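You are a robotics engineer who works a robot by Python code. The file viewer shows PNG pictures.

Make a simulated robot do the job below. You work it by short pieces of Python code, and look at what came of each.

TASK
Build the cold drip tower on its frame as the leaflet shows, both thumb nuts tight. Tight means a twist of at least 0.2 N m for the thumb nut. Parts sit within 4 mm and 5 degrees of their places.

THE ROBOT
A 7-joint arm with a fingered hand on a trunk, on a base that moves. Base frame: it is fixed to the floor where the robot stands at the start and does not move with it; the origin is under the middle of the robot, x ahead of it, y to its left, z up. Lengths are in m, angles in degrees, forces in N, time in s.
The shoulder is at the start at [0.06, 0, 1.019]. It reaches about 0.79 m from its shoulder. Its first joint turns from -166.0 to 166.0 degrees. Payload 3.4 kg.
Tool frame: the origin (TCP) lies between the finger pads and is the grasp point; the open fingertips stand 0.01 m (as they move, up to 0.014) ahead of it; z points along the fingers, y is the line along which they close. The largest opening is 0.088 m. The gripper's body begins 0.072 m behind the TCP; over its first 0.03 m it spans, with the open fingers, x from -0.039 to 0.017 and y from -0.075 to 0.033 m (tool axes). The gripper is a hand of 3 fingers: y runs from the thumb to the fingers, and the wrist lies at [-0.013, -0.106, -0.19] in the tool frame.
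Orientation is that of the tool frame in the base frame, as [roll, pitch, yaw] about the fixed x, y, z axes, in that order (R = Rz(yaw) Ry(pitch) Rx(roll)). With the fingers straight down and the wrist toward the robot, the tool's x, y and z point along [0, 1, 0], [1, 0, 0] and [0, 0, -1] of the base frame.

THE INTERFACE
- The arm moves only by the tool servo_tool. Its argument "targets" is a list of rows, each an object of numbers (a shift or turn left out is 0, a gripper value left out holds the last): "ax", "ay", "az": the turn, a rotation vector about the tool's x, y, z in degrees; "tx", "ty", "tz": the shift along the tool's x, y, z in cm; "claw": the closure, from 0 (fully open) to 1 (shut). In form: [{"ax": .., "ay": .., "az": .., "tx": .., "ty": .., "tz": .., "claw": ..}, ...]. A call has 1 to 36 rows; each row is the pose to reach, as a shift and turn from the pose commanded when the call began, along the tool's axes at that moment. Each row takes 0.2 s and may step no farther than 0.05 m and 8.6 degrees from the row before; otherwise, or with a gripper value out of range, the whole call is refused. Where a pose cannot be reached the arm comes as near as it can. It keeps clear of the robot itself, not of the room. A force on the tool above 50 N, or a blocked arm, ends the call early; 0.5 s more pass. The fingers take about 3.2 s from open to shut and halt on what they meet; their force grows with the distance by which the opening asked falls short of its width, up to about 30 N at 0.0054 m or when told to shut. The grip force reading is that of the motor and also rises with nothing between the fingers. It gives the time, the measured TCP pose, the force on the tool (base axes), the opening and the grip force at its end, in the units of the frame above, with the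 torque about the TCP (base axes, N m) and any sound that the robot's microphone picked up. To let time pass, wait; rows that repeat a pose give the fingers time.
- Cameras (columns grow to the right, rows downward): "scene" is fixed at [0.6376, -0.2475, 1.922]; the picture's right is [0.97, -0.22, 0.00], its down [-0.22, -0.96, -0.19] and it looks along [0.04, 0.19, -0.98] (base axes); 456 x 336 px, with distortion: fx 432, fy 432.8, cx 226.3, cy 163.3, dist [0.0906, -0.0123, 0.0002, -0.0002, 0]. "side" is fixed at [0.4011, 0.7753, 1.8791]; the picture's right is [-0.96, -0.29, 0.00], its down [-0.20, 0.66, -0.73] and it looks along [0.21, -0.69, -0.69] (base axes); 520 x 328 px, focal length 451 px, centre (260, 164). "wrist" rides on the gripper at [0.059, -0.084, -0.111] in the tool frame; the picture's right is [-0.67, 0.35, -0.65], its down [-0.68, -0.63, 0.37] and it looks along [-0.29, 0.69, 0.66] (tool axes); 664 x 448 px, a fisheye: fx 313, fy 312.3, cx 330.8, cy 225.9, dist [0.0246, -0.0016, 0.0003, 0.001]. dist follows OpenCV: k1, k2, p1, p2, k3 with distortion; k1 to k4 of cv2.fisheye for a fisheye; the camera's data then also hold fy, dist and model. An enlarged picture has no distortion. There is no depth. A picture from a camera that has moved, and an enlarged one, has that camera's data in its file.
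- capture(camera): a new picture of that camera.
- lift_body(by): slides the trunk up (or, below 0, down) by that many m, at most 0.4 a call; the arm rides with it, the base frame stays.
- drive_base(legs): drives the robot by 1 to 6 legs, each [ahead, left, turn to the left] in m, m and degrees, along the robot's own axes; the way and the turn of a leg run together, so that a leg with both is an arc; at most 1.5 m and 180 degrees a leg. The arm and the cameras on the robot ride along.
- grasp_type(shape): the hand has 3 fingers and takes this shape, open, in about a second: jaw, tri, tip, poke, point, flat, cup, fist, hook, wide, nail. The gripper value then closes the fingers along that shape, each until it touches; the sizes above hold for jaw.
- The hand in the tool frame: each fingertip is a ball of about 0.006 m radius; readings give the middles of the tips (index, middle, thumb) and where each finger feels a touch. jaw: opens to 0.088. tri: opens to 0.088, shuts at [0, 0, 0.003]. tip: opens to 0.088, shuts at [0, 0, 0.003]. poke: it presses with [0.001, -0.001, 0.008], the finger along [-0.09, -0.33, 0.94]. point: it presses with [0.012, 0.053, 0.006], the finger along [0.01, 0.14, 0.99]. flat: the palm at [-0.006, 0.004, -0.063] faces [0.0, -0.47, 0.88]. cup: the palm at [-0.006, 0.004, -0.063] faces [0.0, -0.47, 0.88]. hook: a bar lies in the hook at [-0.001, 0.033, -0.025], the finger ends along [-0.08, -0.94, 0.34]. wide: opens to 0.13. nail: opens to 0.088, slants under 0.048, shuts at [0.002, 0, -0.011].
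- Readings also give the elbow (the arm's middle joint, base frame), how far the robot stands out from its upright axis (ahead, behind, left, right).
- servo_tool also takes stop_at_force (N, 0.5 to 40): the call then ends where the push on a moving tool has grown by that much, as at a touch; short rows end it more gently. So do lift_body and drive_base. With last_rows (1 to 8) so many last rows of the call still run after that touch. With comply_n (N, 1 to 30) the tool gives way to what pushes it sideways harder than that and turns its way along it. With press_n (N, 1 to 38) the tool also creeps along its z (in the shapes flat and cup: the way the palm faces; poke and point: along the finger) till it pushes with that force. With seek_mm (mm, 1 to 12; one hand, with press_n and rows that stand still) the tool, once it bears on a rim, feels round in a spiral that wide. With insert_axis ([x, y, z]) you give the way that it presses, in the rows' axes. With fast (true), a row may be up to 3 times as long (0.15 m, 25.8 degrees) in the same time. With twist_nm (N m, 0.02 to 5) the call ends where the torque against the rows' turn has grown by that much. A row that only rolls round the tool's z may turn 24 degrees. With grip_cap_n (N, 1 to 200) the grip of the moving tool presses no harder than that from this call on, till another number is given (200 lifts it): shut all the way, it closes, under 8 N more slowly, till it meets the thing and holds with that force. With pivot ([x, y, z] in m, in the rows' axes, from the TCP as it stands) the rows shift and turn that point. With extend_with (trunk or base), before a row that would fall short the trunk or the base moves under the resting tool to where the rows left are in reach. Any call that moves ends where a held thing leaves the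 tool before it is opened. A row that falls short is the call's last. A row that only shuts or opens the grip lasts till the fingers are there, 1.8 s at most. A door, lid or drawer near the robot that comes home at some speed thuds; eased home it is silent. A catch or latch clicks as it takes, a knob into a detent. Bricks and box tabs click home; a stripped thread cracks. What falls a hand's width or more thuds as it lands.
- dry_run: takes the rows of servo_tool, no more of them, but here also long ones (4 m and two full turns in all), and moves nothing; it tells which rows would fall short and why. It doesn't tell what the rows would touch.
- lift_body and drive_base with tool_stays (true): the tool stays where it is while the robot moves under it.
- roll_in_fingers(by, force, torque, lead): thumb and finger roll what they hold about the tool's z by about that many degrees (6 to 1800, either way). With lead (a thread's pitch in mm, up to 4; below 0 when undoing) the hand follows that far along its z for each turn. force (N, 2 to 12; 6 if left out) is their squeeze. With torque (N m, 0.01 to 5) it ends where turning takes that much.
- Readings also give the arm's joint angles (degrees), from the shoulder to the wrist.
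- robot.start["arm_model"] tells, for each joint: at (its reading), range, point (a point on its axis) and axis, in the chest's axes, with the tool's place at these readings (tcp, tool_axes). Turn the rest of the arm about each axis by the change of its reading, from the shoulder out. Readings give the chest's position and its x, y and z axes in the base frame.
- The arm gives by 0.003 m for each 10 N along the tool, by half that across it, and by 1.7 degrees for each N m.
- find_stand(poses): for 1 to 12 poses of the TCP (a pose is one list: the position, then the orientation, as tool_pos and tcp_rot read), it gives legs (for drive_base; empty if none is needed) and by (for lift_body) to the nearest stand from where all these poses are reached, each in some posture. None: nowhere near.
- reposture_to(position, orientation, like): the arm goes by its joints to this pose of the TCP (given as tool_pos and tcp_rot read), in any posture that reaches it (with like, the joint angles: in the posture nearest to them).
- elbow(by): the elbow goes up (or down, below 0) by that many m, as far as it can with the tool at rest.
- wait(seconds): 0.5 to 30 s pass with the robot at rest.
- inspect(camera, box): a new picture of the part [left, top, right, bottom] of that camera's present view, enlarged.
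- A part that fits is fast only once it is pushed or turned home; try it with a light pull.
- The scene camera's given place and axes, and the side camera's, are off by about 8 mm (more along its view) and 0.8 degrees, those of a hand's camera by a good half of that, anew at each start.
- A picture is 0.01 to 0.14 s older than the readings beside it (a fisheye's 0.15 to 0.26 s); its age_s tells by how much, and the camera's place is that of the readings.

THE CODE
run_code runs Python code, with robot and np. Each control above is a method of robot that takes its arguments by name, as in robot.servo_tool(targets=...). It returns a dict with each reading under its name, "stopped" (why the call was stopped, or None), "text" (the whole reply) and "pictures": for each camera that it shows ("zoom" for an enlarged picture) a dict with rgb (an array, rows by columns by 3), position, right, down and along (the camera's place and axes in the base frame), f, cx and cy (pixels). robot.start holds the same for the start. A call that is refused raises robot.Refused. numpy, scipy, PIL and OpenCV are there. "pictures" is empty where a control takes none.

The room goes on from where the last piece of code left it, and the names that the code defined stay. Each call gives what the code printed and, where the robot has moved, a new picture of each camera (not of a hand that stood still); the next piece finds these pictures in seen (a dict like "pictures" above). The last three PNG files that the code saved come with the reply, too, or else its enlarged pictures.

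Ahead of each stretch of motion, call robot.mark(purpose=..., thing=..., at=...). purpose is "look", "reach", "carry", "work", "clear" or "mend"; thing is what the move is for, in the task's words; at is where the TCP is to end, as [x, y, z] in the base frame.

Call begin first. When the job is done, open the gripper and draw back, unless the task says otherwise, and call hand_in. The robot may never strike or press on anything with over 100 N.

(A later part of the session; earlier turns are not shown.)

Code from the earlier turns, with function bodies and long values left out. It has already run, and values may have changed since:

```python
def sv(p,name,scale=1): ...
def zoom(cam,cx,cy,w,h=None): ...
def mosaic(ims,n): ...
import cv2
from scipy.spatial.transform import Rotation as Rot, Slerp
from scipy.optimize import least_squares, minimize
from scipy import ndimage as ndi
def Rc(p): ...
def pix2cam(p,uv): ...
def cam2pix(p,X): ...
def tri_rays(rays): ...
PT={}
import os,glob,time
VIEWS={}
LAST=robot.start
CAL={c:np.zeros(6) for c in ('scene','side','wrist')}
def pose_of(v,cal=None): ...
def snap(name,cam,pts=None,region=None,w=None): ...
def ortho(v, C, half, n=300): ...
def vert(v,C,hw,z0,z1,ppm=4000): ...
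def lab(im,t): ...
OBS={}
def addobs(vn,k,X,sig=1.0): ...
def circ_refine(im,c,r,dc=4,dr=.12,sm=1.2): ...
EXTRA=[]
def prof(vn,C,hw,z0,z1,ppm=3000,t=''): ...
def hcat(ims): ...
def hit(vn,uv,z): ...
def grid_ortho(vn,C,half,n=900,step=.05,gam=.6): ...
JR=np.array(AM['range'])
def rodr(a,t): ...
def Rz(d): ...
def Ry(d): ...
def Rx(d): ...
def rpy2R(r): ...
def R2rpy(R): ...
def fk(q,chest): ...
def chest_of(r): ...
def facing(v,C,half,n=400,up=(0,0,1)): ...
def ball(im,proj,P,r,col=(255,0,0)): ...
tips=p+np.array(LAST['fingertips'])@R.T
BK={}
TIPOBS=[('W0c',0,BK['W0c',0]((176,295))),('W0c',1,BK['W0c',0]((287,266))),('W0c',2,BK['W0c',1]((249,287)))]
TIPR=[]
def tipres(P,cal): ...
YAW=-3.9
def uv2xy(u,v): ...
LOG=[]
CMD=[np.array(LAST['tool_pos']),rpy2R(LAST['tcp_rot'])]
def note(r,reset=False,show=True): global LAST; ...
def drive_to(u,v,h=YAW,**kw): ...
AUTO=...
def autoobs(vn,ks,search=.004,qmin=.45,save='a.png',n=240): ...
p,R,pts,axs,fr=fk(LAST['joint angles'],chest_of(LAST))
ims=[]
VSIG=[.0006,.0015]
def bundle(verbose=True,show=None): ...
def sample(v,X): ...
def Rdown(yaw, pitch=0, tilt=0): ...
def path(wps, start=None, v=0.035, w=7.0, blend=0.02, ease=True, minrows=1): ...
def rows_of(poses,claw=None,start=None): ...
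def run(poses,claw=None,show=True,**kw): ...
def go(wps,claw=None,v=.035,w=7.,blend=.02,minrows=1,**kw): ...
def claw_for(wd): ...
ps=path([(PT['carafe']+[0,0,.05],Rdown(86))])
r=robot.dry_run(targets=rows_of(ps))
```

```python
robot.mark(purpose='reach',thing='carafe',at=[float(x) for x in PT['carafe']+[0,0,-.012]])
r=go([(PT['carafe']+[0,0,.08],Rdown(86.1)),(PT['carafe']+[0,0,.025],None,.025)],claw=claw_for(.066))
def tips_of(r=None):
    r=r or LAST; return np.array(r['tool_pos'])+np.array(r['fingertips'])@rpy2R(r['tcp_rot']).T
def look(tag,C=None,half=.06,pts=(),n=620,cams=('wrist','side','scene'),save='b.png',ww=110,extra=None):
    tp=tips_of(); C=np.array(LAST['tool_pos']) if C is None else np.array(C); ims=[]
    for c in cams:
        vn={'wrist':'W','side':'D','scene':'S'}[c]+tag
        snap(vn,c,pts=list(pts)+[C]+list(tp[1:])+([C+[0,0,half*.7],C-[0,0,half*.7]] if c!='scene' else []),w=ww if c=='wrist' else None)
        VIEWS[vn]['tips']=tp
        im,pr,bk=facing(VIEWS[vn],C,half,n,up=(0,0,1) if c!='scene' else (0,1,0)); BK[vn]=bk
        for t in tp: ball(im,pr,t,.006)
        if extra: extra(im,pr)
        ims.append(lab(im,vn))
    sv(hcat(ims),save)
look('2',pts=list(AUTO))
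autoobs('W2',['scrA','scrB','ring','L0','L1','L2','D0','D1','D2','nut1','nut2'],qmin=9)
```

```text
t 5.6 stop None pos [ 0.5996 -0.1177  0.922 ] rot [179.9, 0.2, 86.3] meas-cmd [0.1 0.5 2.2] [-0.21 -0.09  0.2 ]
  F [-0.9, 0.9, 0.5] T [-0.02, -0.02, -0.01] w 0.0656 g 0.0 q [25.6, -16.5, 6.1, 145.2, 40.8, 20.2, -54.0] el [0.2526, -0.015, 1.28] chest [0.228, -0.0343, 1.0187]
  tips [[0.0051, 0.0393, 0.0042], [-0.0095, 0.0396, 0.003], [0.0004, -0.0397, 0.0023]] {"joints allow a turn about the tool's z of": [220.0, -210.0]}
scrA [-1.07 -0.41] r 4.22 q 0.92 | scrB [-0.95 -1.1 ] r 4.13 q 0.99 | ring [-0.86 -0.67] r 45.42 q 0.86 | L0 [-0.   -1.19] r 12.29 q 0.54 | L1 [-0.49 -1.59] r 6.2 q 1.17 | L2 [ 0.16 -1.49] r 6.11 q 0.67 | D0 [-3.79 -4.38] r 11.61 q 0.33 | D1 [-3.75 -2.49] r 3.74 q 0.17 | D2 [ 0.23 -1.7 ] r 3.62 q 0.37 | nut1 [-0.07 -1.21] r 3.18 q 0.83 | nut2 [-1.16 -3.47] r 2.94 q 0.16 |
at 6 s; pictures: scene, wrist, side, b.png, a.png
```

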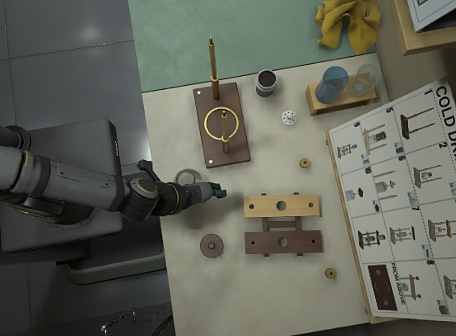

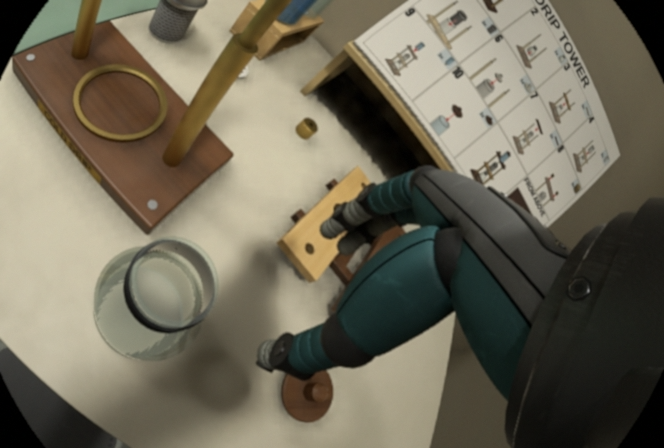

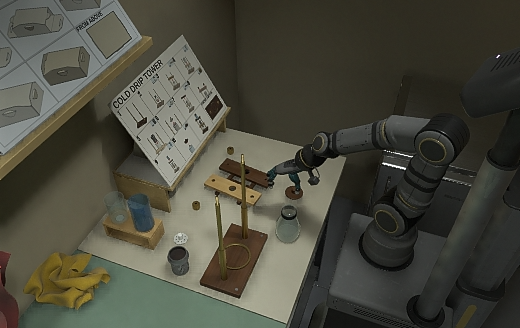

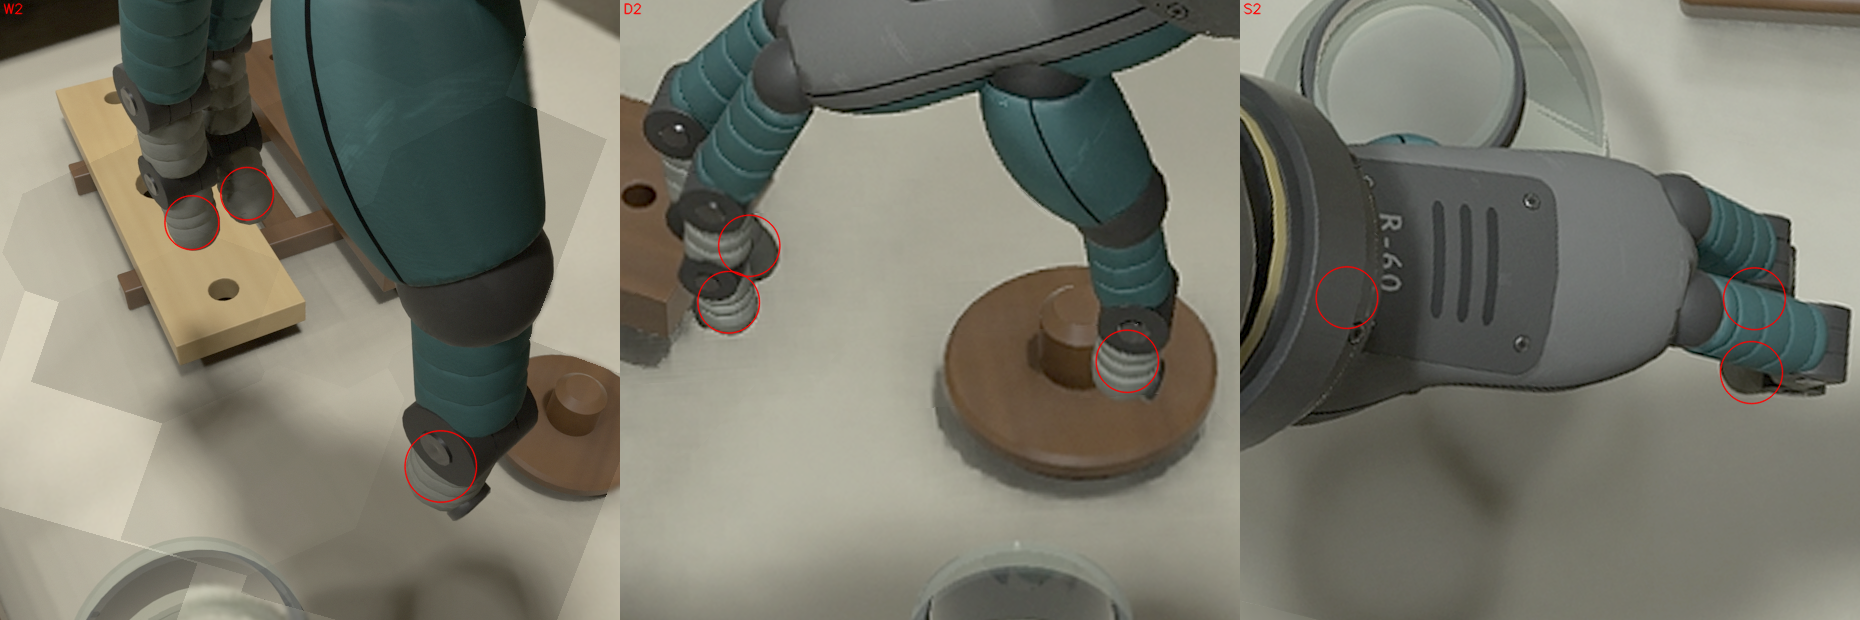

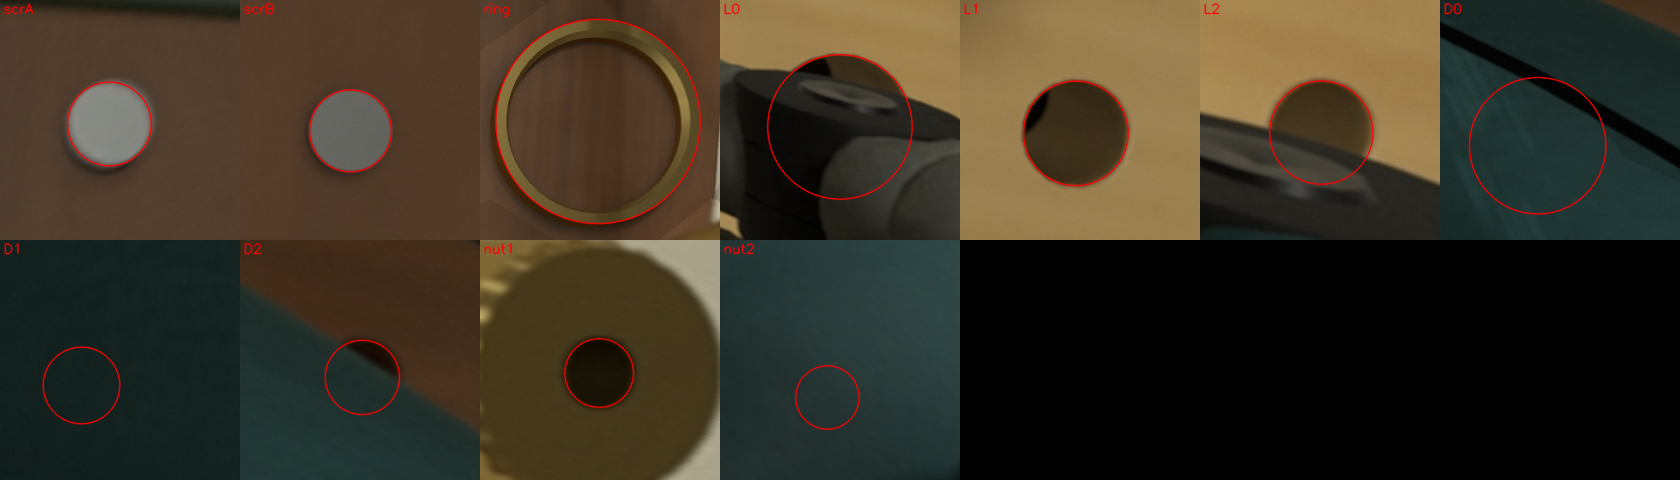

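```python
print(LAST['text'])
snap('S2b','scene',region=(160,20,400,295)); snap('D2b','side',region=(90,135,320,310)); snap('W2b','wrist',region=(70,215,240,385),w=170)
a=ortho(VIEWS['S0'],[.8,-.08,.8],.33,900); b=ortho(VIEWS['S2b'],[.8,-.08,.8],.33,900)
sv(hcat([b,np.clip(np.abs(a.astype(int)-b)*3,0,255).astype(np.uint8)]),'a.png')
def ray(vn,uv):
    v=VIEWS[vn];o,R=pose_of(v);return o,R@pix2cam(v['full'],uv)[0]
X,e=tri_rays([ray('W2b',(172,283)),ray('D2b',(289.5,211.5)),ray('S2b',(187,178))]); print(X,e)
CAR=X
sv(hcat([lab(ortho(VIEWS[vn],X,.05,500),vn) for vn in ('W2b','D2b','S2b')]),'b.png')
```

```text
t: 5.6
tool_pos: [0.5996, -0.1177, 0.922]
tcp_rot: [179.9, 0.2, 86.3]
wrist_force: [-0.9, 0.9, 0.5]
ft_torque: [-0.02, -0.02, -0.01]
width: 0.0656
grip_force: 0.0
shape: jaw
fingertips: [[0.0051, 0.0393, 0.0042], [-0.0095, 0.0396, 0.003], [0.0004, -0.0397, 0.0023]]
joint angles: [25.6, -16.5, 6.1, 145.2, 40.8, 20.2, -54.0]
elbow: [0.2526, -0.015, 1.28]
joints allow a turn about the tool's z of: [220.0, -210.0]
trunk travel left (down, up): [-0.492, 0.098]
robot x, y, heading: [0.2254, -0.0357, -3.7]
stands out: [0.438, 0.267, 0.259, 0.258]
chest position: [0.228, -0.0343, 1.0187]
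chest axes: [[0.998, -0.0629, 0.0007], [0.0629, 0.998, -0.0005], [-0.0006, 0.0005, 1.0]]
[ 0.571  -0.0651  0.8853] [np.float64(0.001766110430449409), np.float64(0.0021599688990456994), np.float64(0.003662151062521744)]
at 6 s; pictures: a.png, b.png
```

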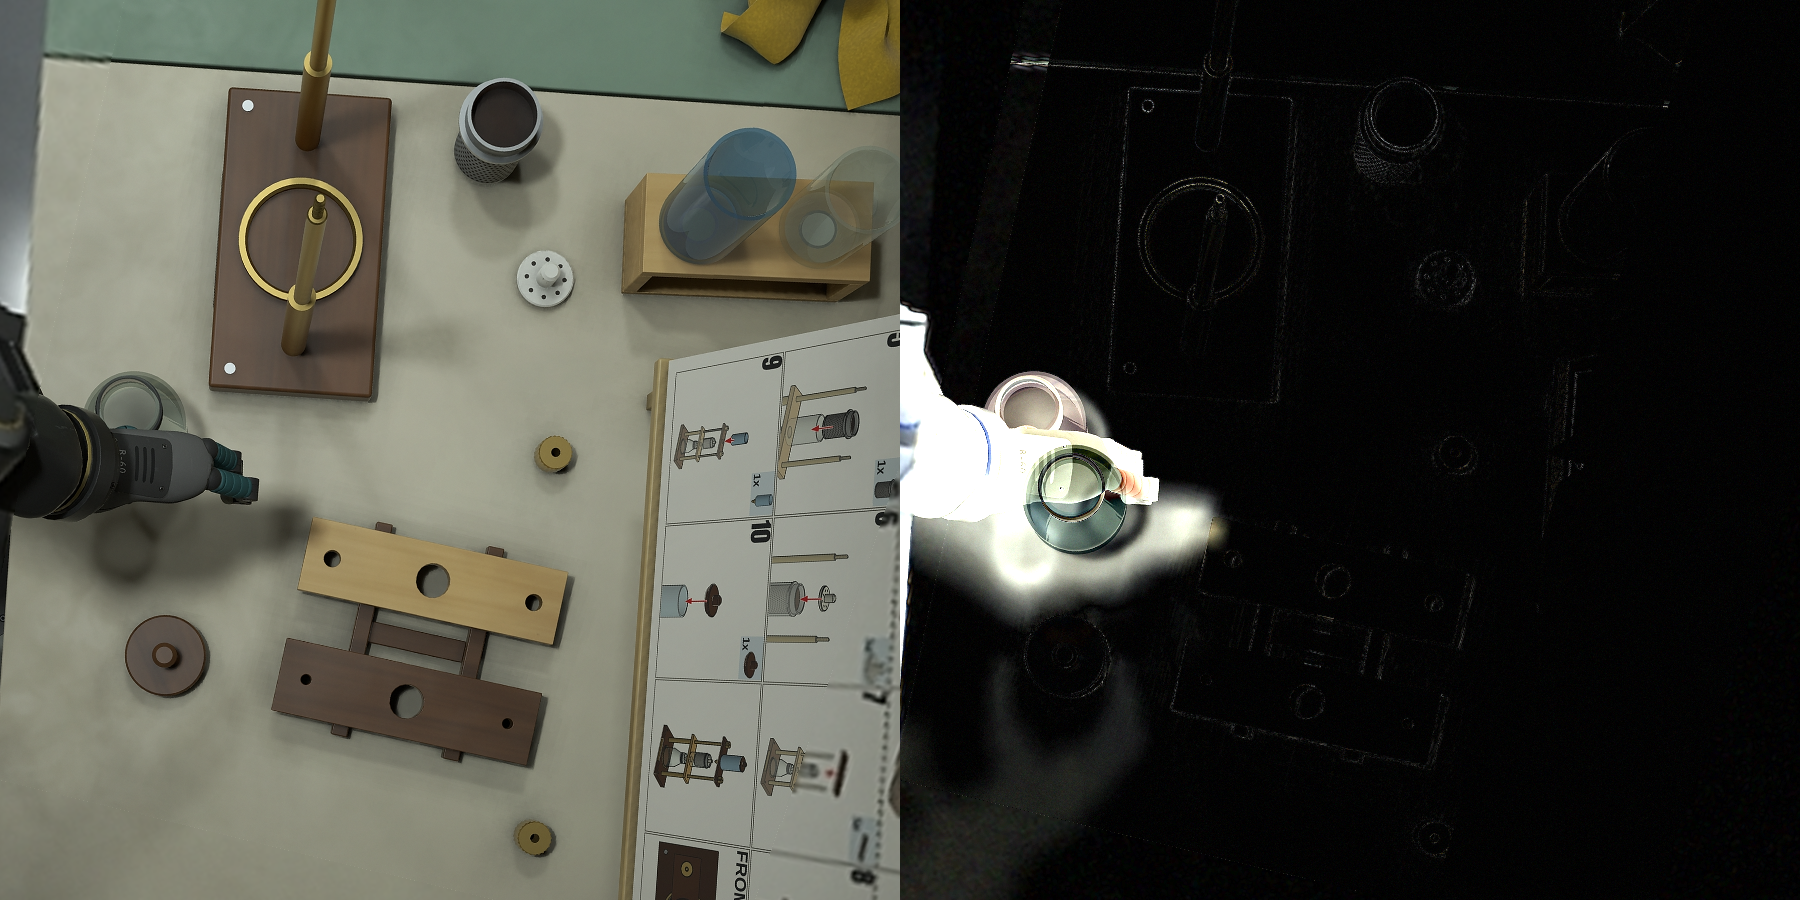

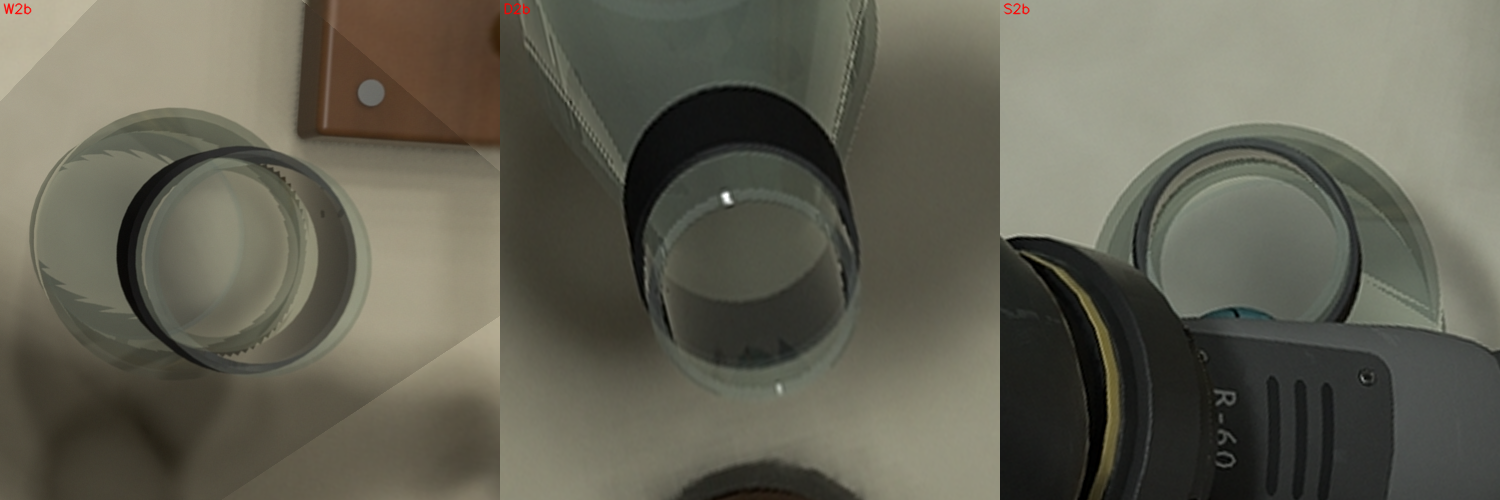

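```python
autoobs('W2',['scrA','scrB','ring','L1','L2','nut1'],save='x.png')
for vn,c in (('W2b',(243,259)),('D2b',(248,253)),('S2b',(248,250))):
    p,q=circ_refine(ortho(VIEWS[vn],CAR,.05,500),c,113,dc=2,dr=.01); print(vn,p,q)
    addobs(vn.replace('W2b','W2'),'collar',CAR+[(c[0]-250)*2e-4,-(c[1]-250)*2e-4,0],3)
PT['collar']=CAR.copy(); os.remove('x.png')
bundle(show=['collar','ring','postA','postB','L0'])
Rg=Rdown(145); G=PT['collar']+Rg@[.002,0,0]
robot.mark(purpose='reach',thing='carafe',at=[float(x) for x in G+[0,0,-.004]])
r=go([(G+[0,0,.03],Rg)],claw=claw_for(.066))
def circ3(im,pr,C,r,col=(0,255,0),R=None):
    for a in np.linspace(0,2*np.pi,36,endpoint=False):
        d=np.array([r*np.cos(a),r*np.sin(a),0]); d=d if R is None else R@d
        c,k=pr(np.array(C)+d); cv2.circle(im,(int((c[0]-.5)*16),int((c[1]-.5)*16)),12,col,-1,cv2.LINE_AA,4)
look('3',C=G+[0,0,.015],pts=list(AUTO),extra=lambda im,pr:circ3(im,pr,PT['collar'],.0226))
autoobs('W3',['scrA','scrB','ring','L0','L1','L2','D0','D1','D2','nut1','nut2'],qmin=9)
```

```text
scrA [-1.07 -0.41] r 4.22 q 0.92 | scrB [-0.95 -1.1 ] r 4.13 q 0.99 | ring [-0.86 -0.67] r 45.42 q 0.86 | L1 [-0.49 -1.59] r 6.2 q 1.17 | L2 [ 0.16 -1.49] r 6.11 q 0.67 | nut1 [-0.07 -1.21] r 3.18 q 0.83 | 
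W2b [242.0607 260.1873 114.1913] 1.004524315494655
D2b [246.4029 255.7759 113.2477] 0.8935427623081366
S2b [245.9632 250.6534 113.084 ] 0.7864002276354637
scene [ 0.8735  6.2176 11.7278] [ 0.1954 -0.5709  1.0186]
side [-1.1936 -1.863   0.3044] [0.008  0.2159 0.0108]
wrist [ 4.3886 -0.8098 -2.8439] [-0.0562  0.1003 -0.6292]
W0 [ 0.15 -0.13  0.38] [-0.019 -0.037  0.074]
W1 [-0.46 -0.15 -0.34] [-0.021  0.069 -0.018]
W2 [0.3  0.35 0.  ] [ 0.019 -0.016 -0.032]
L0 [ 0.7851 -0.1767  0.8052] [2.  1.7 2.4] []
collar [ 0.5693 -0.0662  0.8873] [1.9 1.5 2.4] []
postA [0.6941 0.1466 1.1331] [2.1 1.7 2.3] []
postB [ 0.6836 -0.0033  1.1331] [2.  1.6 2.3] []
ring [0.6889 0.0716 0.8065] [2.  1.6 2.4] [('D0', 2.3)]
span 0.15030057479566938 cost 26.969641803199824
t 8.2 stop None pos [ 0.5695 -0.0646  0.9179] rot [-179.8, -0.2, 145.1] meas-cmd [1.8 0.4 0.6] [-0.05  0.28  0.1 ]
  F [0.4, 0.5, -0.4] T [0.0, 0.02, -0.01] w 0.0656 g 0.1 q [12.6, -7.2, -10.8, 137.2, 45.3, 54.2, -110.7] el [0.2882, -0.0474, 1.2831] chest [0.2281, -0.0343, 1.0187]
  tips [[0.0051, 0.0393, 0.0042], [-0.0095, 0.0396, 0.003], [0.0004, -0.0397, 0.0023]] {"joints allow a turn about the tool's z of": [20.0, -170.0]}
scrA [-0.62 -2.12] r 4.16 q 0.91 | scrB [-0.3  -0.14] r 4.03 q 0.21 | ring [-0.43 -2.3 ] r 45.21 q 0.74 | L0 [-1.19 -2.05] r 12.3 q 1.16 | L1 [-1.03 -2.15] r 6.14 q 1.12 | L2 [-1.8  -1.94] r 6.03 q 0.91 | D0 [-3.99  4.  ] r 12.03 q 0.0 | D1 [-4.05  4.05] r 3.59 q 0.0 | D2 [-4.05  4.05] r 3.59 q 0.0 | nut1 [-1.83 -2.33] r 3.13 q 0.78 | nut2 [-4.02  4.02] r 3.01 q 0.0 |
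at 8 s; pictures: scene, wrist, side, b.png, a.png
```

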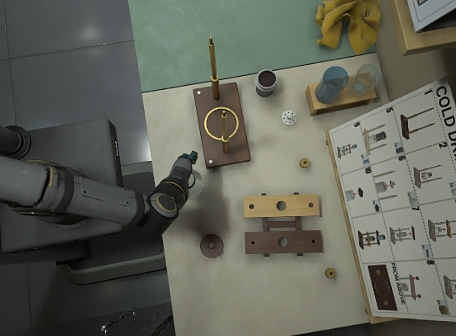

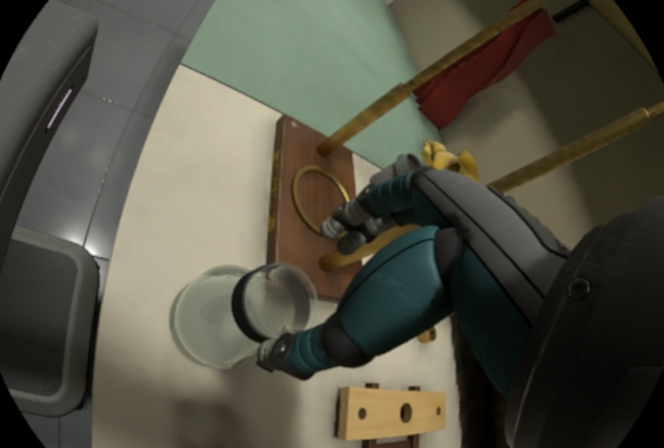

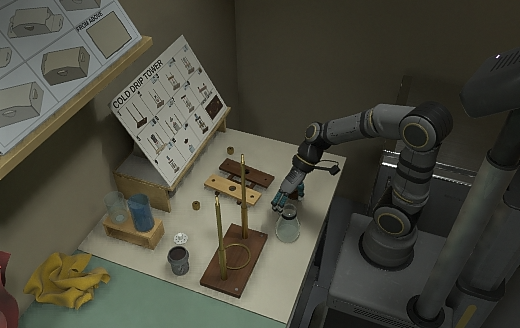

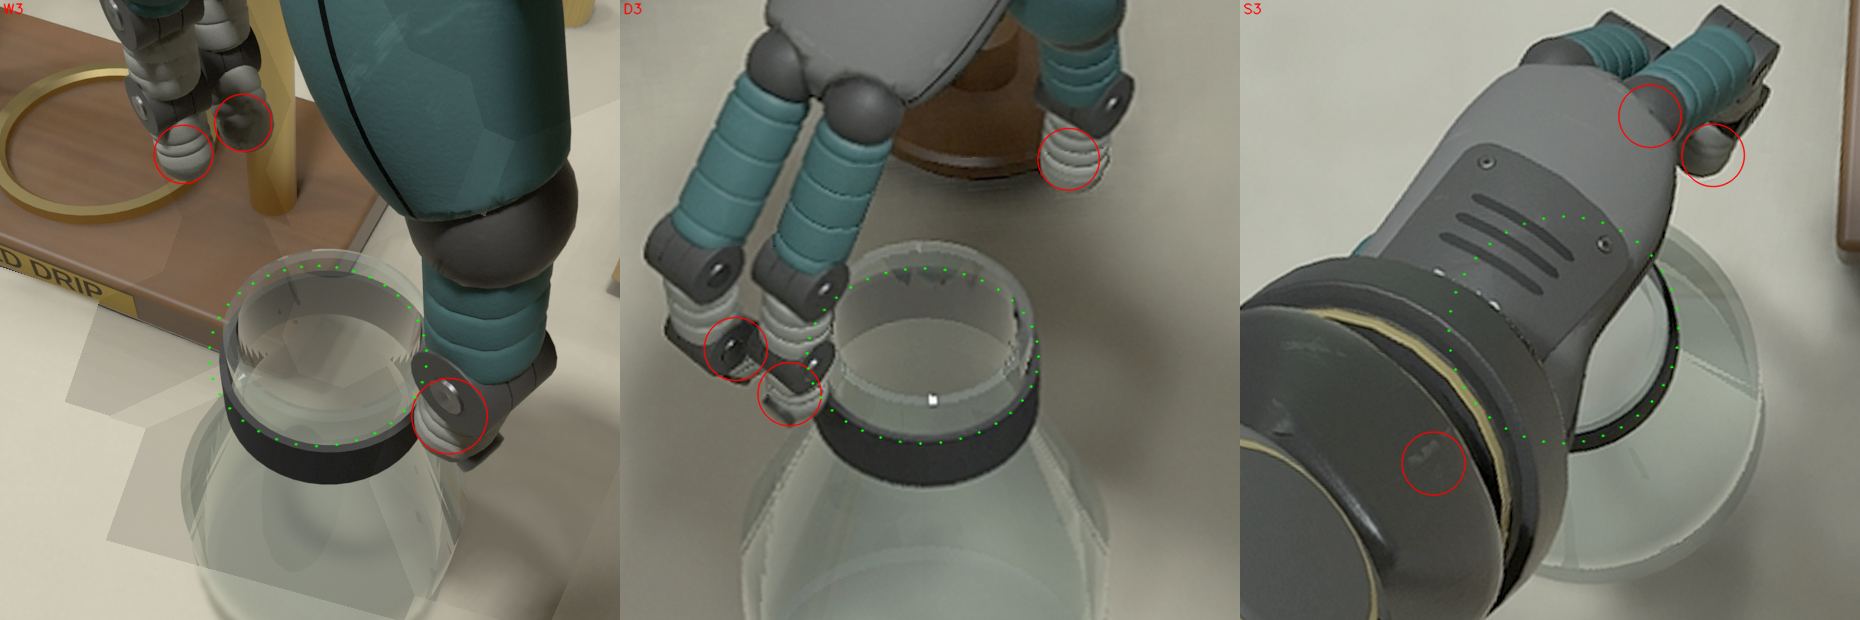

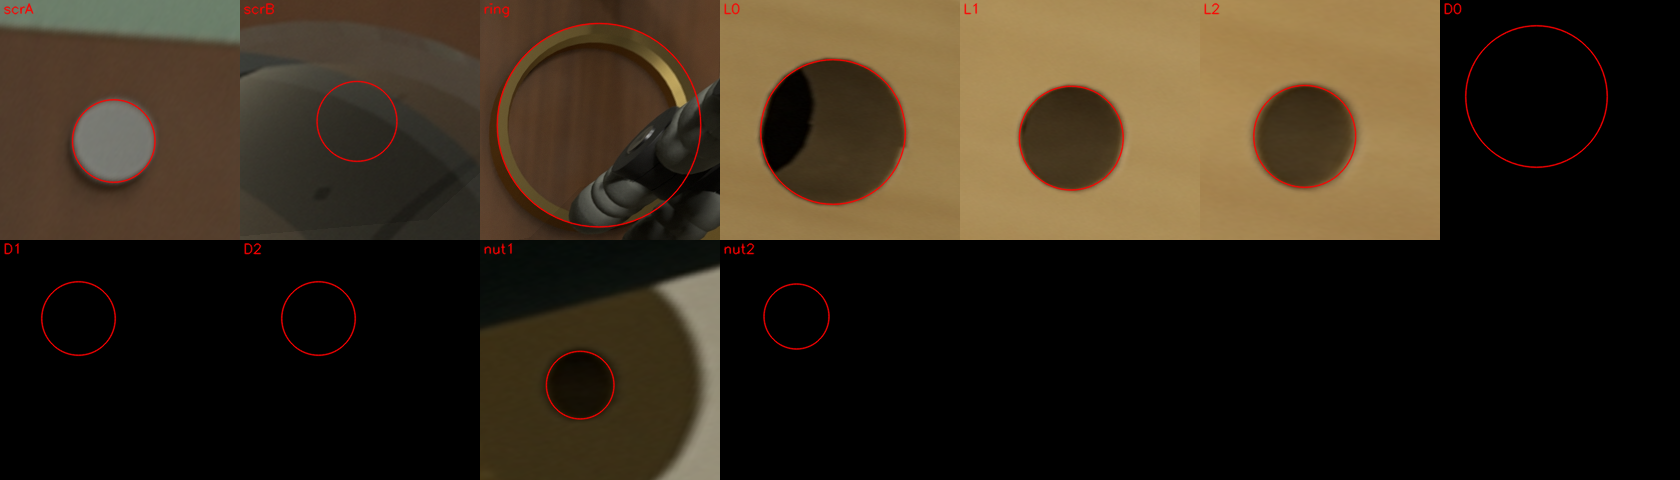

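```python
for vn in ('W0','W1','W2','W3'):
    v=VIEWS[vn];R=rpy2R(v['rot']); print(vn,(np.array(v['full']['position'])-v['tcp'])@R*1000,R2rpy(R.T@Rc(v['full'])))
for L in [dict(r=robot.start)]+LOG:
    r=L['r'];p,R,*_=fk(r['joint angles'],chest_of(r)); print('fk-meas',(p-r['tool_pos'])*1000,np.degrees(Rot.from_matrix(R@rpy2R(r['tcp_rot']).T).as_rotvec()))
autoobs('W3',['scrA','ring','L0','L1','L2','nut1'],save='x.png'); os.remove('x.png')
for j,uv in ((0,(184,155)),(1,(245,122))):
    v=VIEWS['W3'];o,R=pose_of(v); d=(BK['W3'](uv)-o)@R; d/=np.linalg.norm(d); TIPR.append(((v['tips'][j]-v['pos'])@v['R'],d))
VSIG[:]=[.001,.002]
EXTRA[:]=[lambda P,cal:np.array(tipres(P,cal))*3, lambda P,cal:[(np.linalg.norm(P['postA']-P['postB'])-.150)/.0002]]
bundle()
```

```text
W0 [  59.6074  -83.0072 -110.5492] [ 28.8711  40.8745 152.5254]
W1 [  59.4135  -83.8399 -111.4546] [ 29.1124  40.8834 152.5089]
W2 [  58.4219  -83.7785 -109.651 ] [ 28.9758  40.8368 152.3929]
W3 [  59.0073  -84.3212 -110.601 ] [ 29.0566  41.0288 152.6327]
fk-meas [ 1.9404 -0.3141 -1.2272] [0.0258 0.1042 0.0407]
fk-meas [ 2.3933  0.1578 -0.2584] [0.0824 0.029  0.0913]
fk-meas [ 1.4273 -1.0735 -1.1368] [0.0808 0.0515 0.0487]
fk-meas [ 0.7724  0.3858 -0.1152] [ 0.1798  0.0497 -0.0848]
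scrA [-0.62 -2.12] r 4.16 q 0.91 | ring [-0.43 -2.3 ] r 45.21 q 0.74 | L0 [-1.19 -2.05] r 12.3 q 1.16 | L1 [-1.03 -2.15] r 6.14 q 1.12 | L2 [-1.8  -1.94] r 6.03 q 0.91 | nut1 [-1.83 -2.33] r 3.13 q 0.78 | 
scene [ 1.9531  6.9469 13.3697] [ 0.19   -0.5838  0.9926]
side [-1.2938 -2.3186  3.0812] [ 0.0005  0.2011 -0.0182]
wrist [ 4.732  -0.7659 -1.2581] [-0.0517  0.1014 -0.668 ]
W0 [ 0.45 -0.46  0.41] [ 0.002 -0.02   0.074]
W1 [-0.5  -0.27 -0.53] [ 0.003  0.069 -0.018]
W2 [0.09 0.19 0.28] [ 0.034  0.    -0.037]
W3 [-0.11  0.77 -0.02] [-0.015 -0.095  0.01 ]
D0 [ 0.7663 -0.2653  0.8049] [1.1 1.  1.1] []
D1 [ 0.6931 -0.2494  0.8049] [1.1 0.8 1.1] []
D2 [ 0.8397 -0.2814  0.8048] [1.2 1.1 1.1] []
L0 [ 0.7857 -0.1774  0.8049] [1.  1.  1.1] []
L1 [ 0.7123 -0.1614  0.8049] [1.  0.8 1.1] []
L2 [ 0.859  -0.1934  0.8049] [1.1 1.1 1.1] []
basket [0.8286 0.1428 0.8558] [1.2 1.1 1.2] []
carafe [ 0.5989 -0.1196  0.8961] [1.  0.7 1.2] [('S0', 2.1)]
collar [ 0.5702 -0.0671  0.8869] [0.9 0.7 1.3] []
disc [0.8716 0.0473 0.8062] [1.2 1.2 1.3] []
glass [1.0517 0.0673 0.9265] [1.4 1.6 1.4] []
lid [ 0.5903 -0.2308  0.8104] [1.  0.8 1.3] []
nut1 [ 0.8758 -0.0835  0.8012] [1.1 1.1 1.2] []
nut2 [ 0.8603 -0.3653  0.8012] [1.3 1.2 1.2] []
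postA [0.6946 0.1454 1.1324] [1.1 0.9 1. ] []
postB [ 0.6843 -0.0043  1.1323] [1.  0.8 1. ] []
ring [0.6895 0.0705 0.8062] [1.  0.8 1.2] [('D0', 2.2)]
scrA [0.651  0.1693 0.8024] [1.2 0.8 1.1] []
scrB [ 0.6379 -0.0223  0.8024] [0.9 0.7 1.1] []
tank [0.9679 0.0707 0.9463] [1.2 1.4 1.1] []
span 0.15006248110620068 cost 29.576501602355282
at 8 s; pictures: none, as the robot has not moved
```

```python
G=PT['collar']+Rg@[.002,0,0]+[0,0,-.004]
robot.mark(purpose='reach',thing='carafe',at=[float(x) for x in G])
ps=path([(G,Rg)],v=.015); n=len(ps)
r=run(ps+[ps[-1]]*3,[claw_for(.066)]*n+[1,1,1],grip_cap_n=15)
def tcp_from_view(vn):
    v=VIEWS[vn]; R=v['R']@rpy2R([29.0,40.9,152.51]).T; return v['pos']-R@np.array([.0591,-.0838,-.1108]),R
look('4',C=G,extra=lambda im,pr:circ3(im,pr,PT['collar'],.0226))
```

```text
t 11.7 stop None pos [ 0.57   -0.0652  0.8838] rot [-179.9, -0.2, 144.9] meas-cmd [1.5 0.8 0.9] [ 0.03  0.22 -0.1 ]
  F [0.5, -0.3, 0.0] T [0.0, 0.0, 0.0] w 0.0328 g 15.3 q [12.3, -1.4, -11.4, 139.0, 50.7, 49.9, -118.7] el [0.3132, -0.0526, 1.2797] chest [0.2281, -0.0343, 1.0187]
  tips [[0.0047, 0.0204, 0.0032], [-0.0105, 0.0202, 0.003], [-0.0005, -0.027, 0.0027]] {'mean force': [0.31, 0.35, -0.26], 'touch': [[0.0029, 0.0169, 0.0033], [-0.0074, 0.0166, 0.0031], [-0.0001, -0.0231, 0.0022]], "joints allow a turn about the tool's z of": [20.0, -170.0]}
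at 12 s; pictures: scene, wrist, side, b.png
```

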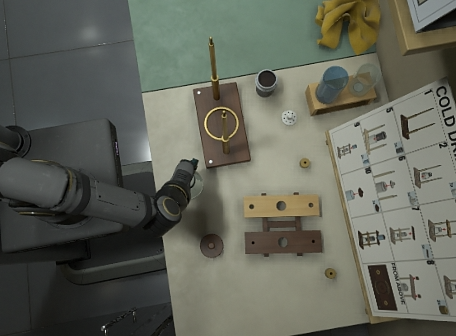

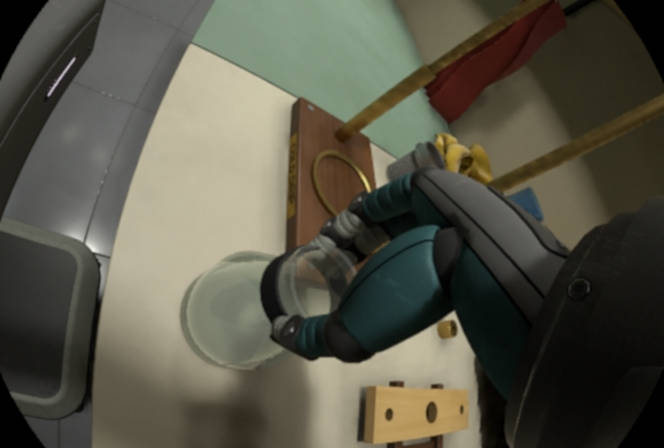

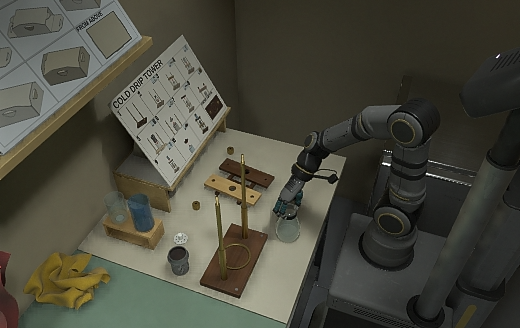

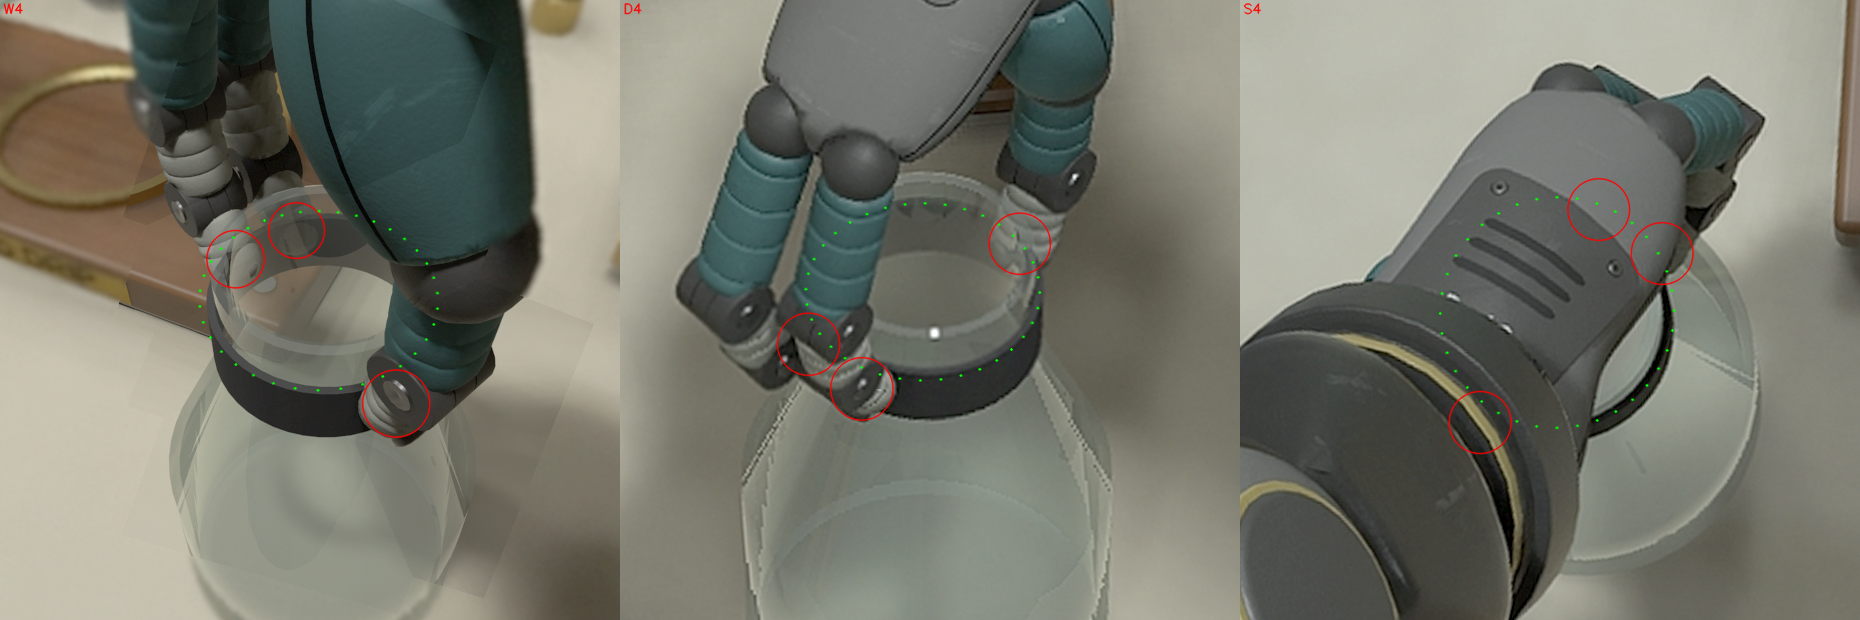

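```python
def sync(k=.6):
    p=np.array(LAST['tool_pos']);R=rpy2R(LAST['tcp_rot'])
    CMD[0]=CMD[0]+k*(p-CMD[0]); CMD[1]=Rot.from_rotvec(k*Rot.from_matrix(R@CMD[1].T).as_rotvec()).as_matrix()@CMD[1]
def ik(p,R,q,chest,it=60):
    q=np.array(q,float)
    for _ in range(it):
        pp,RR,pts,axs,_f=fk(q,chest); e=np.r_[p-pp,Rot.from_matrix(R@RR.T).as_rotvec()*.2]
        if np.linalg.norm(e)<2e-5: break
        J=np.r_[np.cross(axs,pp-pts).T,axs.T*.2]
        free=np.ones(7)
        for _k in range(2):
            Jf=J*free; dq=np.degrees(Jf.T@np.linalg.solve(Jf@Jf.T+1e-5*np.eye(6),e))
            free=np.where(((q>=JR[:,1]-1e-6)&(dq>0))|((q<=JR[:,0]+1e-6)&(dq<0)),0,free)
        dq*=min(1,6/np.abs(dq).max()); q=np.clip(q+dq,JR[:,0],JR[:,1])
    return q,np.linalg.norm(e)
def hand_caps(wd):
    t=wd/2+.0065
    return [('palm',[-.02,-.05,-.108],[-.017,.015,-.073],.015),('palm',[0,-.05,-.108],[.003,.015,-.073],.015),
     ('index',[.009,.021,-.064],[.007,.022+.55*t,-.027],.0095),('index',[.007,.022+.55*t,-.027],[.005,t,.003],.008),
     ('middle',[-.013,.025,-.066],[-.011,.032+.48*t,-.030],.0095),('middle',[-.011,.032+.48*t,-.030],[-.0095,t,.003],.008),
     ('thumb',[0,-.022,-.08],[.003,-.02-.36*t,-.05],.016),('thumb',[.003,-.02-.45*t,-.04],[0,-.008-.85*t,-.012],.010),('thumb',[0,-.008-.85*t,-.012],[0,-t,.002],.0065),
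     ('j7',[-.013,-.1,-.182],[-.013,-.06,-.129],.036),('wrist',[-.013,-.106,-.19],[-.013,-.106,-.19],.047),
     ('cam',[.063,-.092,-.119],[.063,-.092,-.119],.022),('cam',[.055,-.09,-.13],[.02,-.07,-.135],.02)]
def body(p,R,pts,wd=.088):
    caps=[(n,p+R@np.array(a),p+R@np.array(b),r) for n,a,b,r in hand_caps(wd)]
    if pts is not None: caps+=[('upper',pts[1],pts[3],.05),('elbow',pts[3],pts[3],.066),('fore',pts[3],pts[4],.043),('fore',pts[4],pts[5],.04)]
    s=np.linspace(0,1,14)[:,None]
    return np.concatenate([a+(b-a)*s for n,a,b,r in caps]),np.repeat([c[3] for c in caps],14),np.repeat([c[0] for c in caps],14)
def d_cyl(c,r,z0,z1):
    def f(X):
        a=np.hypot(X[:,0]-c[0],X[:,1]-c[1])-r; b=np.maximum(z0-X[:,2],X[:,2]-z1)
        return np.hypot(np.maximum(a,0),np.maximum(b,0))+np.minimum(np.maximum(a,b),0)
    return f
def d_box(c,R,h):
    c=np.array(c,float)
    def f(X):
        q=np.abs((X-c)@R)-h; return np.linalg.norm(np.maximum(q,0),axis=1)+np.minimum(q.max(1),0)
    return f
OB=dict(postA=d_cyl(PT['postA'].copy(),.006,.8,1.133),postB=d_cyl(PT['postB'].copy(),.006,.8,1.133),postAl=d_cyl(PT['postA'].copy(),.009,.8,.934),postBl=d_cyl(PT['postB'].copy(),.009,.8,.934),
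 tank=d_cyl(PT['tank'].copy(),.0295,.84,.9465),glass=d_cyl(PT['glass'].copy(),.0285,.84,.9265),basket=d_cyl(PT['basket'].copy(),.029,.78,.856))
def clear(p,R,pts,wd=.088,skip=(),top=3):
    X,r,nm=body(p,R,pts,wd); out=[]
    for k,f in OB.items():
        if k in skip: continue
        d=f(X)-r; i=d.argmin(); out.append((round(float(d[i]),4),k,str(nm[i])))
    return sorted(out)[:top]
def sim(poses,wd=.088,skip=(),q=None,chest=None,verbose=True):
    q=np.array(LAST['joint angles']) if q is None else q; chest=chest or chest_of(LAST); worst={}; emax=0
    for i,(p,R) in enumerate(poses):
        q,e=ik(p,R,q,chest); emax=max(emax,e); pts=fk(q,chest)[2]
        for d,k,nm in clear(p,R,pts,wd,skip,20):
            if k not in worst or d<worst[k][0]: worst[k]=(d,k,nm,i)
    if verbose: print('rows',len(poses),'ik err',round(emax,4),'q',np.round(q,1),'elbow',pts[3],sorted(worst.values())[:4])
    return q,min(worst.values())[0],emax
def circle_from(P):
    P=np.array(P); A=2*(P[1:,:2]-P[0,:2]); b=(P[1:,:2]**2).sum(1)-(P[0,:2]**2).sum(); c=np.linalg.lstsq(A,b,rcond=None)[0]; return c,np.linalg.norm(P[0,:2]-c)
sync(.9)
c,rr=circle_from(LAST['touch']); print(c,rr)
R1=Rdown(92); RING=PT['ring'].copy(); z0=CMD[0][2]
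T=np.r_[RING[:2],z0+.036]-R1@np.r_[c,0]
ps=path([(CMD[0]+[0,0,.03],None,.018),(np.array([.605,.062,z0+.052]),Rdown(100)),(T+[0,0,.01],R1,.025),(T,R1,.012)],blend=.03)
q,d,e=sim(ps,.035)
if d>.015 and e<.001:
    robot.mark(purpose='carry',thing='carafe',at=[float(x) for x in T+[0,0,-.016]])
    r=run(ps)
    B=CMD[0]+CMD[1]@np.r_[c,z0-.781]
    look('5',C=RING+[0,0,.02],half=.07,ww=200,pts=['scrA','scrB'],extra=lambda im,pr:(circ3(im,pr,B,.037),circ3(im,pr,RING,.045,(0,255,255))))
    print(tcp_from_view('W5')[0])
```

```text
[-0.0017 -0.0029] 0.02029238534017366
rows 14 ik err 0.0 q [ 84.6 -13.6 101.5 125.5  13.9  16.    3.8] elbow [0.3203 0.0305 1.2705] [(0.0366, 'postB', 'palm', 11), (0.0425, 'postBl', 'middle', 5), (0.0492, 'postA', 'index', 11), (0.0518, 'postAl', 'index', 11)]
t 14.9 stop None pos [0.6915 0.0711 0.9199] rot [179.8, 0.0, 91.9] meas-cmd [-0.8 -1.2  0.2] [ 0.01 -0.2  -0.1 ]
  F [-0.3, -0.1, -1.7] T [0.0, 0.0, 0.04] w 0.0321 g 15.2 q [84.2, -13.9, 100.8, 125.4, 15.3, 16.0, 2.5] el [0.3198, 0.0299, 1.27] chest [0.2283, -0.034, 1.0183]
  tips [[0.0049, 0.021, 0.0025], [-0.0103, 0.0218, 0.0026], [-0.0003, -0.0265, 0.0034]] {'touch': [[0.0039, 0.0177, 0.0025], [-0.0082, 0.0169, 0.0027], [0.0001, -0.0225, 0.0032]], "joints allow a turn about the tool's z of": [170.0, -10.0]}
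[0.6923 0.072  0.9202]
at 15 s; pictures: scene, wrist, side, b.png
```

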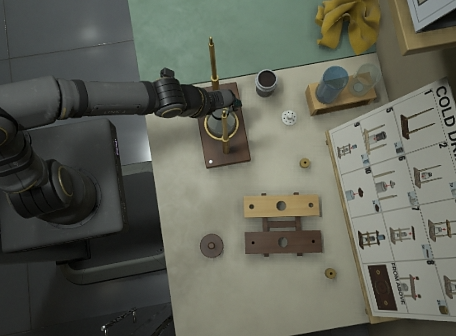

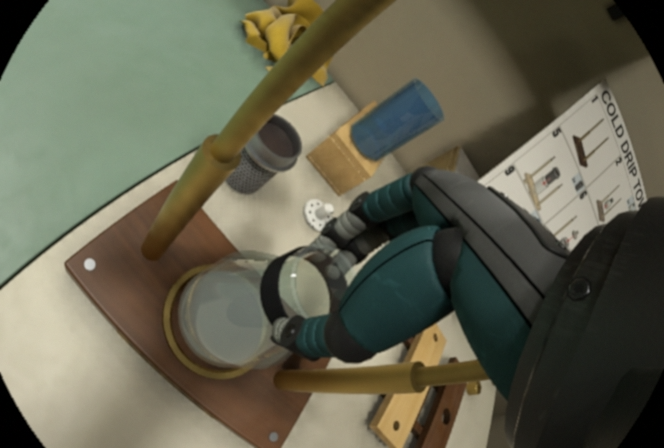

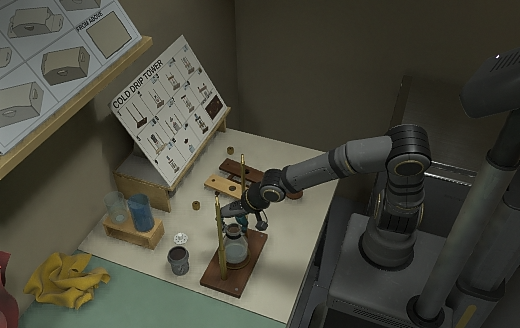

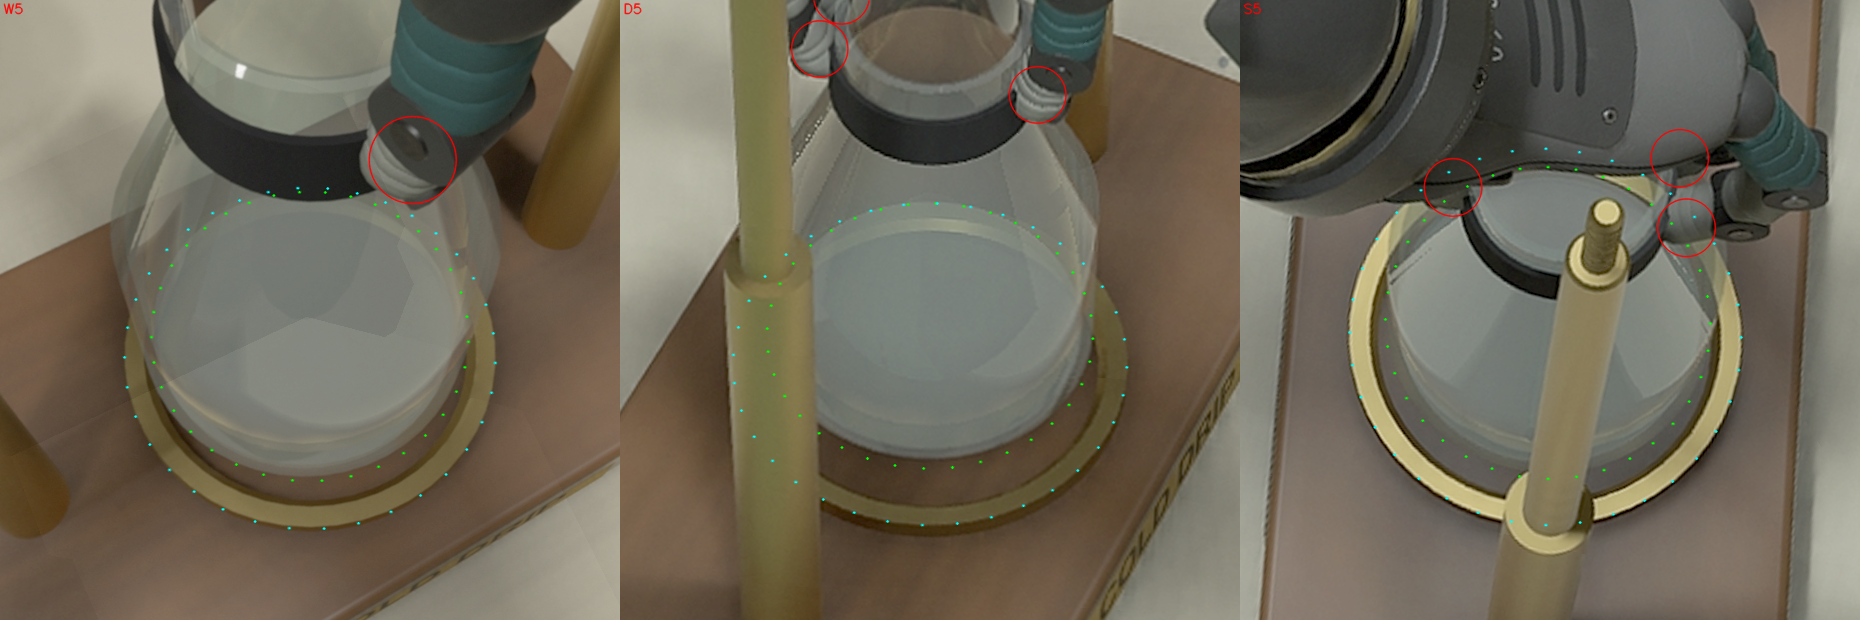

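```python
autoobs('W5',['scrA','scrB'],save='x.png'); os.remove('x.png')
T2=CMD[0]+[-.0007,0,-.021]
ps=[(CMD[0]+(T2-CMD[0])*s,CMD[1]) for s in (.2,.42,.62,.74,.83,.92,1.)]
r=run(ps,stop_at_force=3.5)
look('6',C=RING+[0,0,.02],half=.07,ww=200,extra=lambda im,pr:(circ3(im,pr,RING-[0,0,.005],.037),))
```

```text
scrA [ 0.6  -0.32] r 4.19 q 1.08 | scrB [0.57 0.09] r 4.1 q 0.81 | 
t 16.8 stop stopped in row 7: the force on the tool changed by as much as was asked; the commanded pose now lies on the row's line, as far along as the tool got pos [0.6917 0.0731 0.905 ] rot [179.8, 0.0, 91.9] meas-cmd [0. 0. 0.] [0. 0. 0.]
  F [0.4, 0.3, -0.7] T [0.02, -0.01, -0.01] w 0.0321 g 15.3 q [91.9, -14.9, 108.9, 126.2, 18.3, 13.2, 0.2] el [0.3292, 0.0345, 1.2664] chest [0.2283, -0.0339, 1.0182]
  tips [[0.0049, 0.021, 0.0025], [-0.0091, 0.0204, 0.0031], [-0.0003, -0.0265, 0.0034]] {'touch': [[0.0046, 0.0179, 0.0027], [-0.008, 0.0169, 0.0029], [0.0003, -0.0231, 0.0026]], "joints allow a turn about the tool's z of": [180.0, -10.0], 'stopped in row 7': "the force on the tool changed by as much as was asked; the commanded pose now lies on the row's line, as far along as the tool got"}
at 17 s; pictures: scene, wrist, side, b.png
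```

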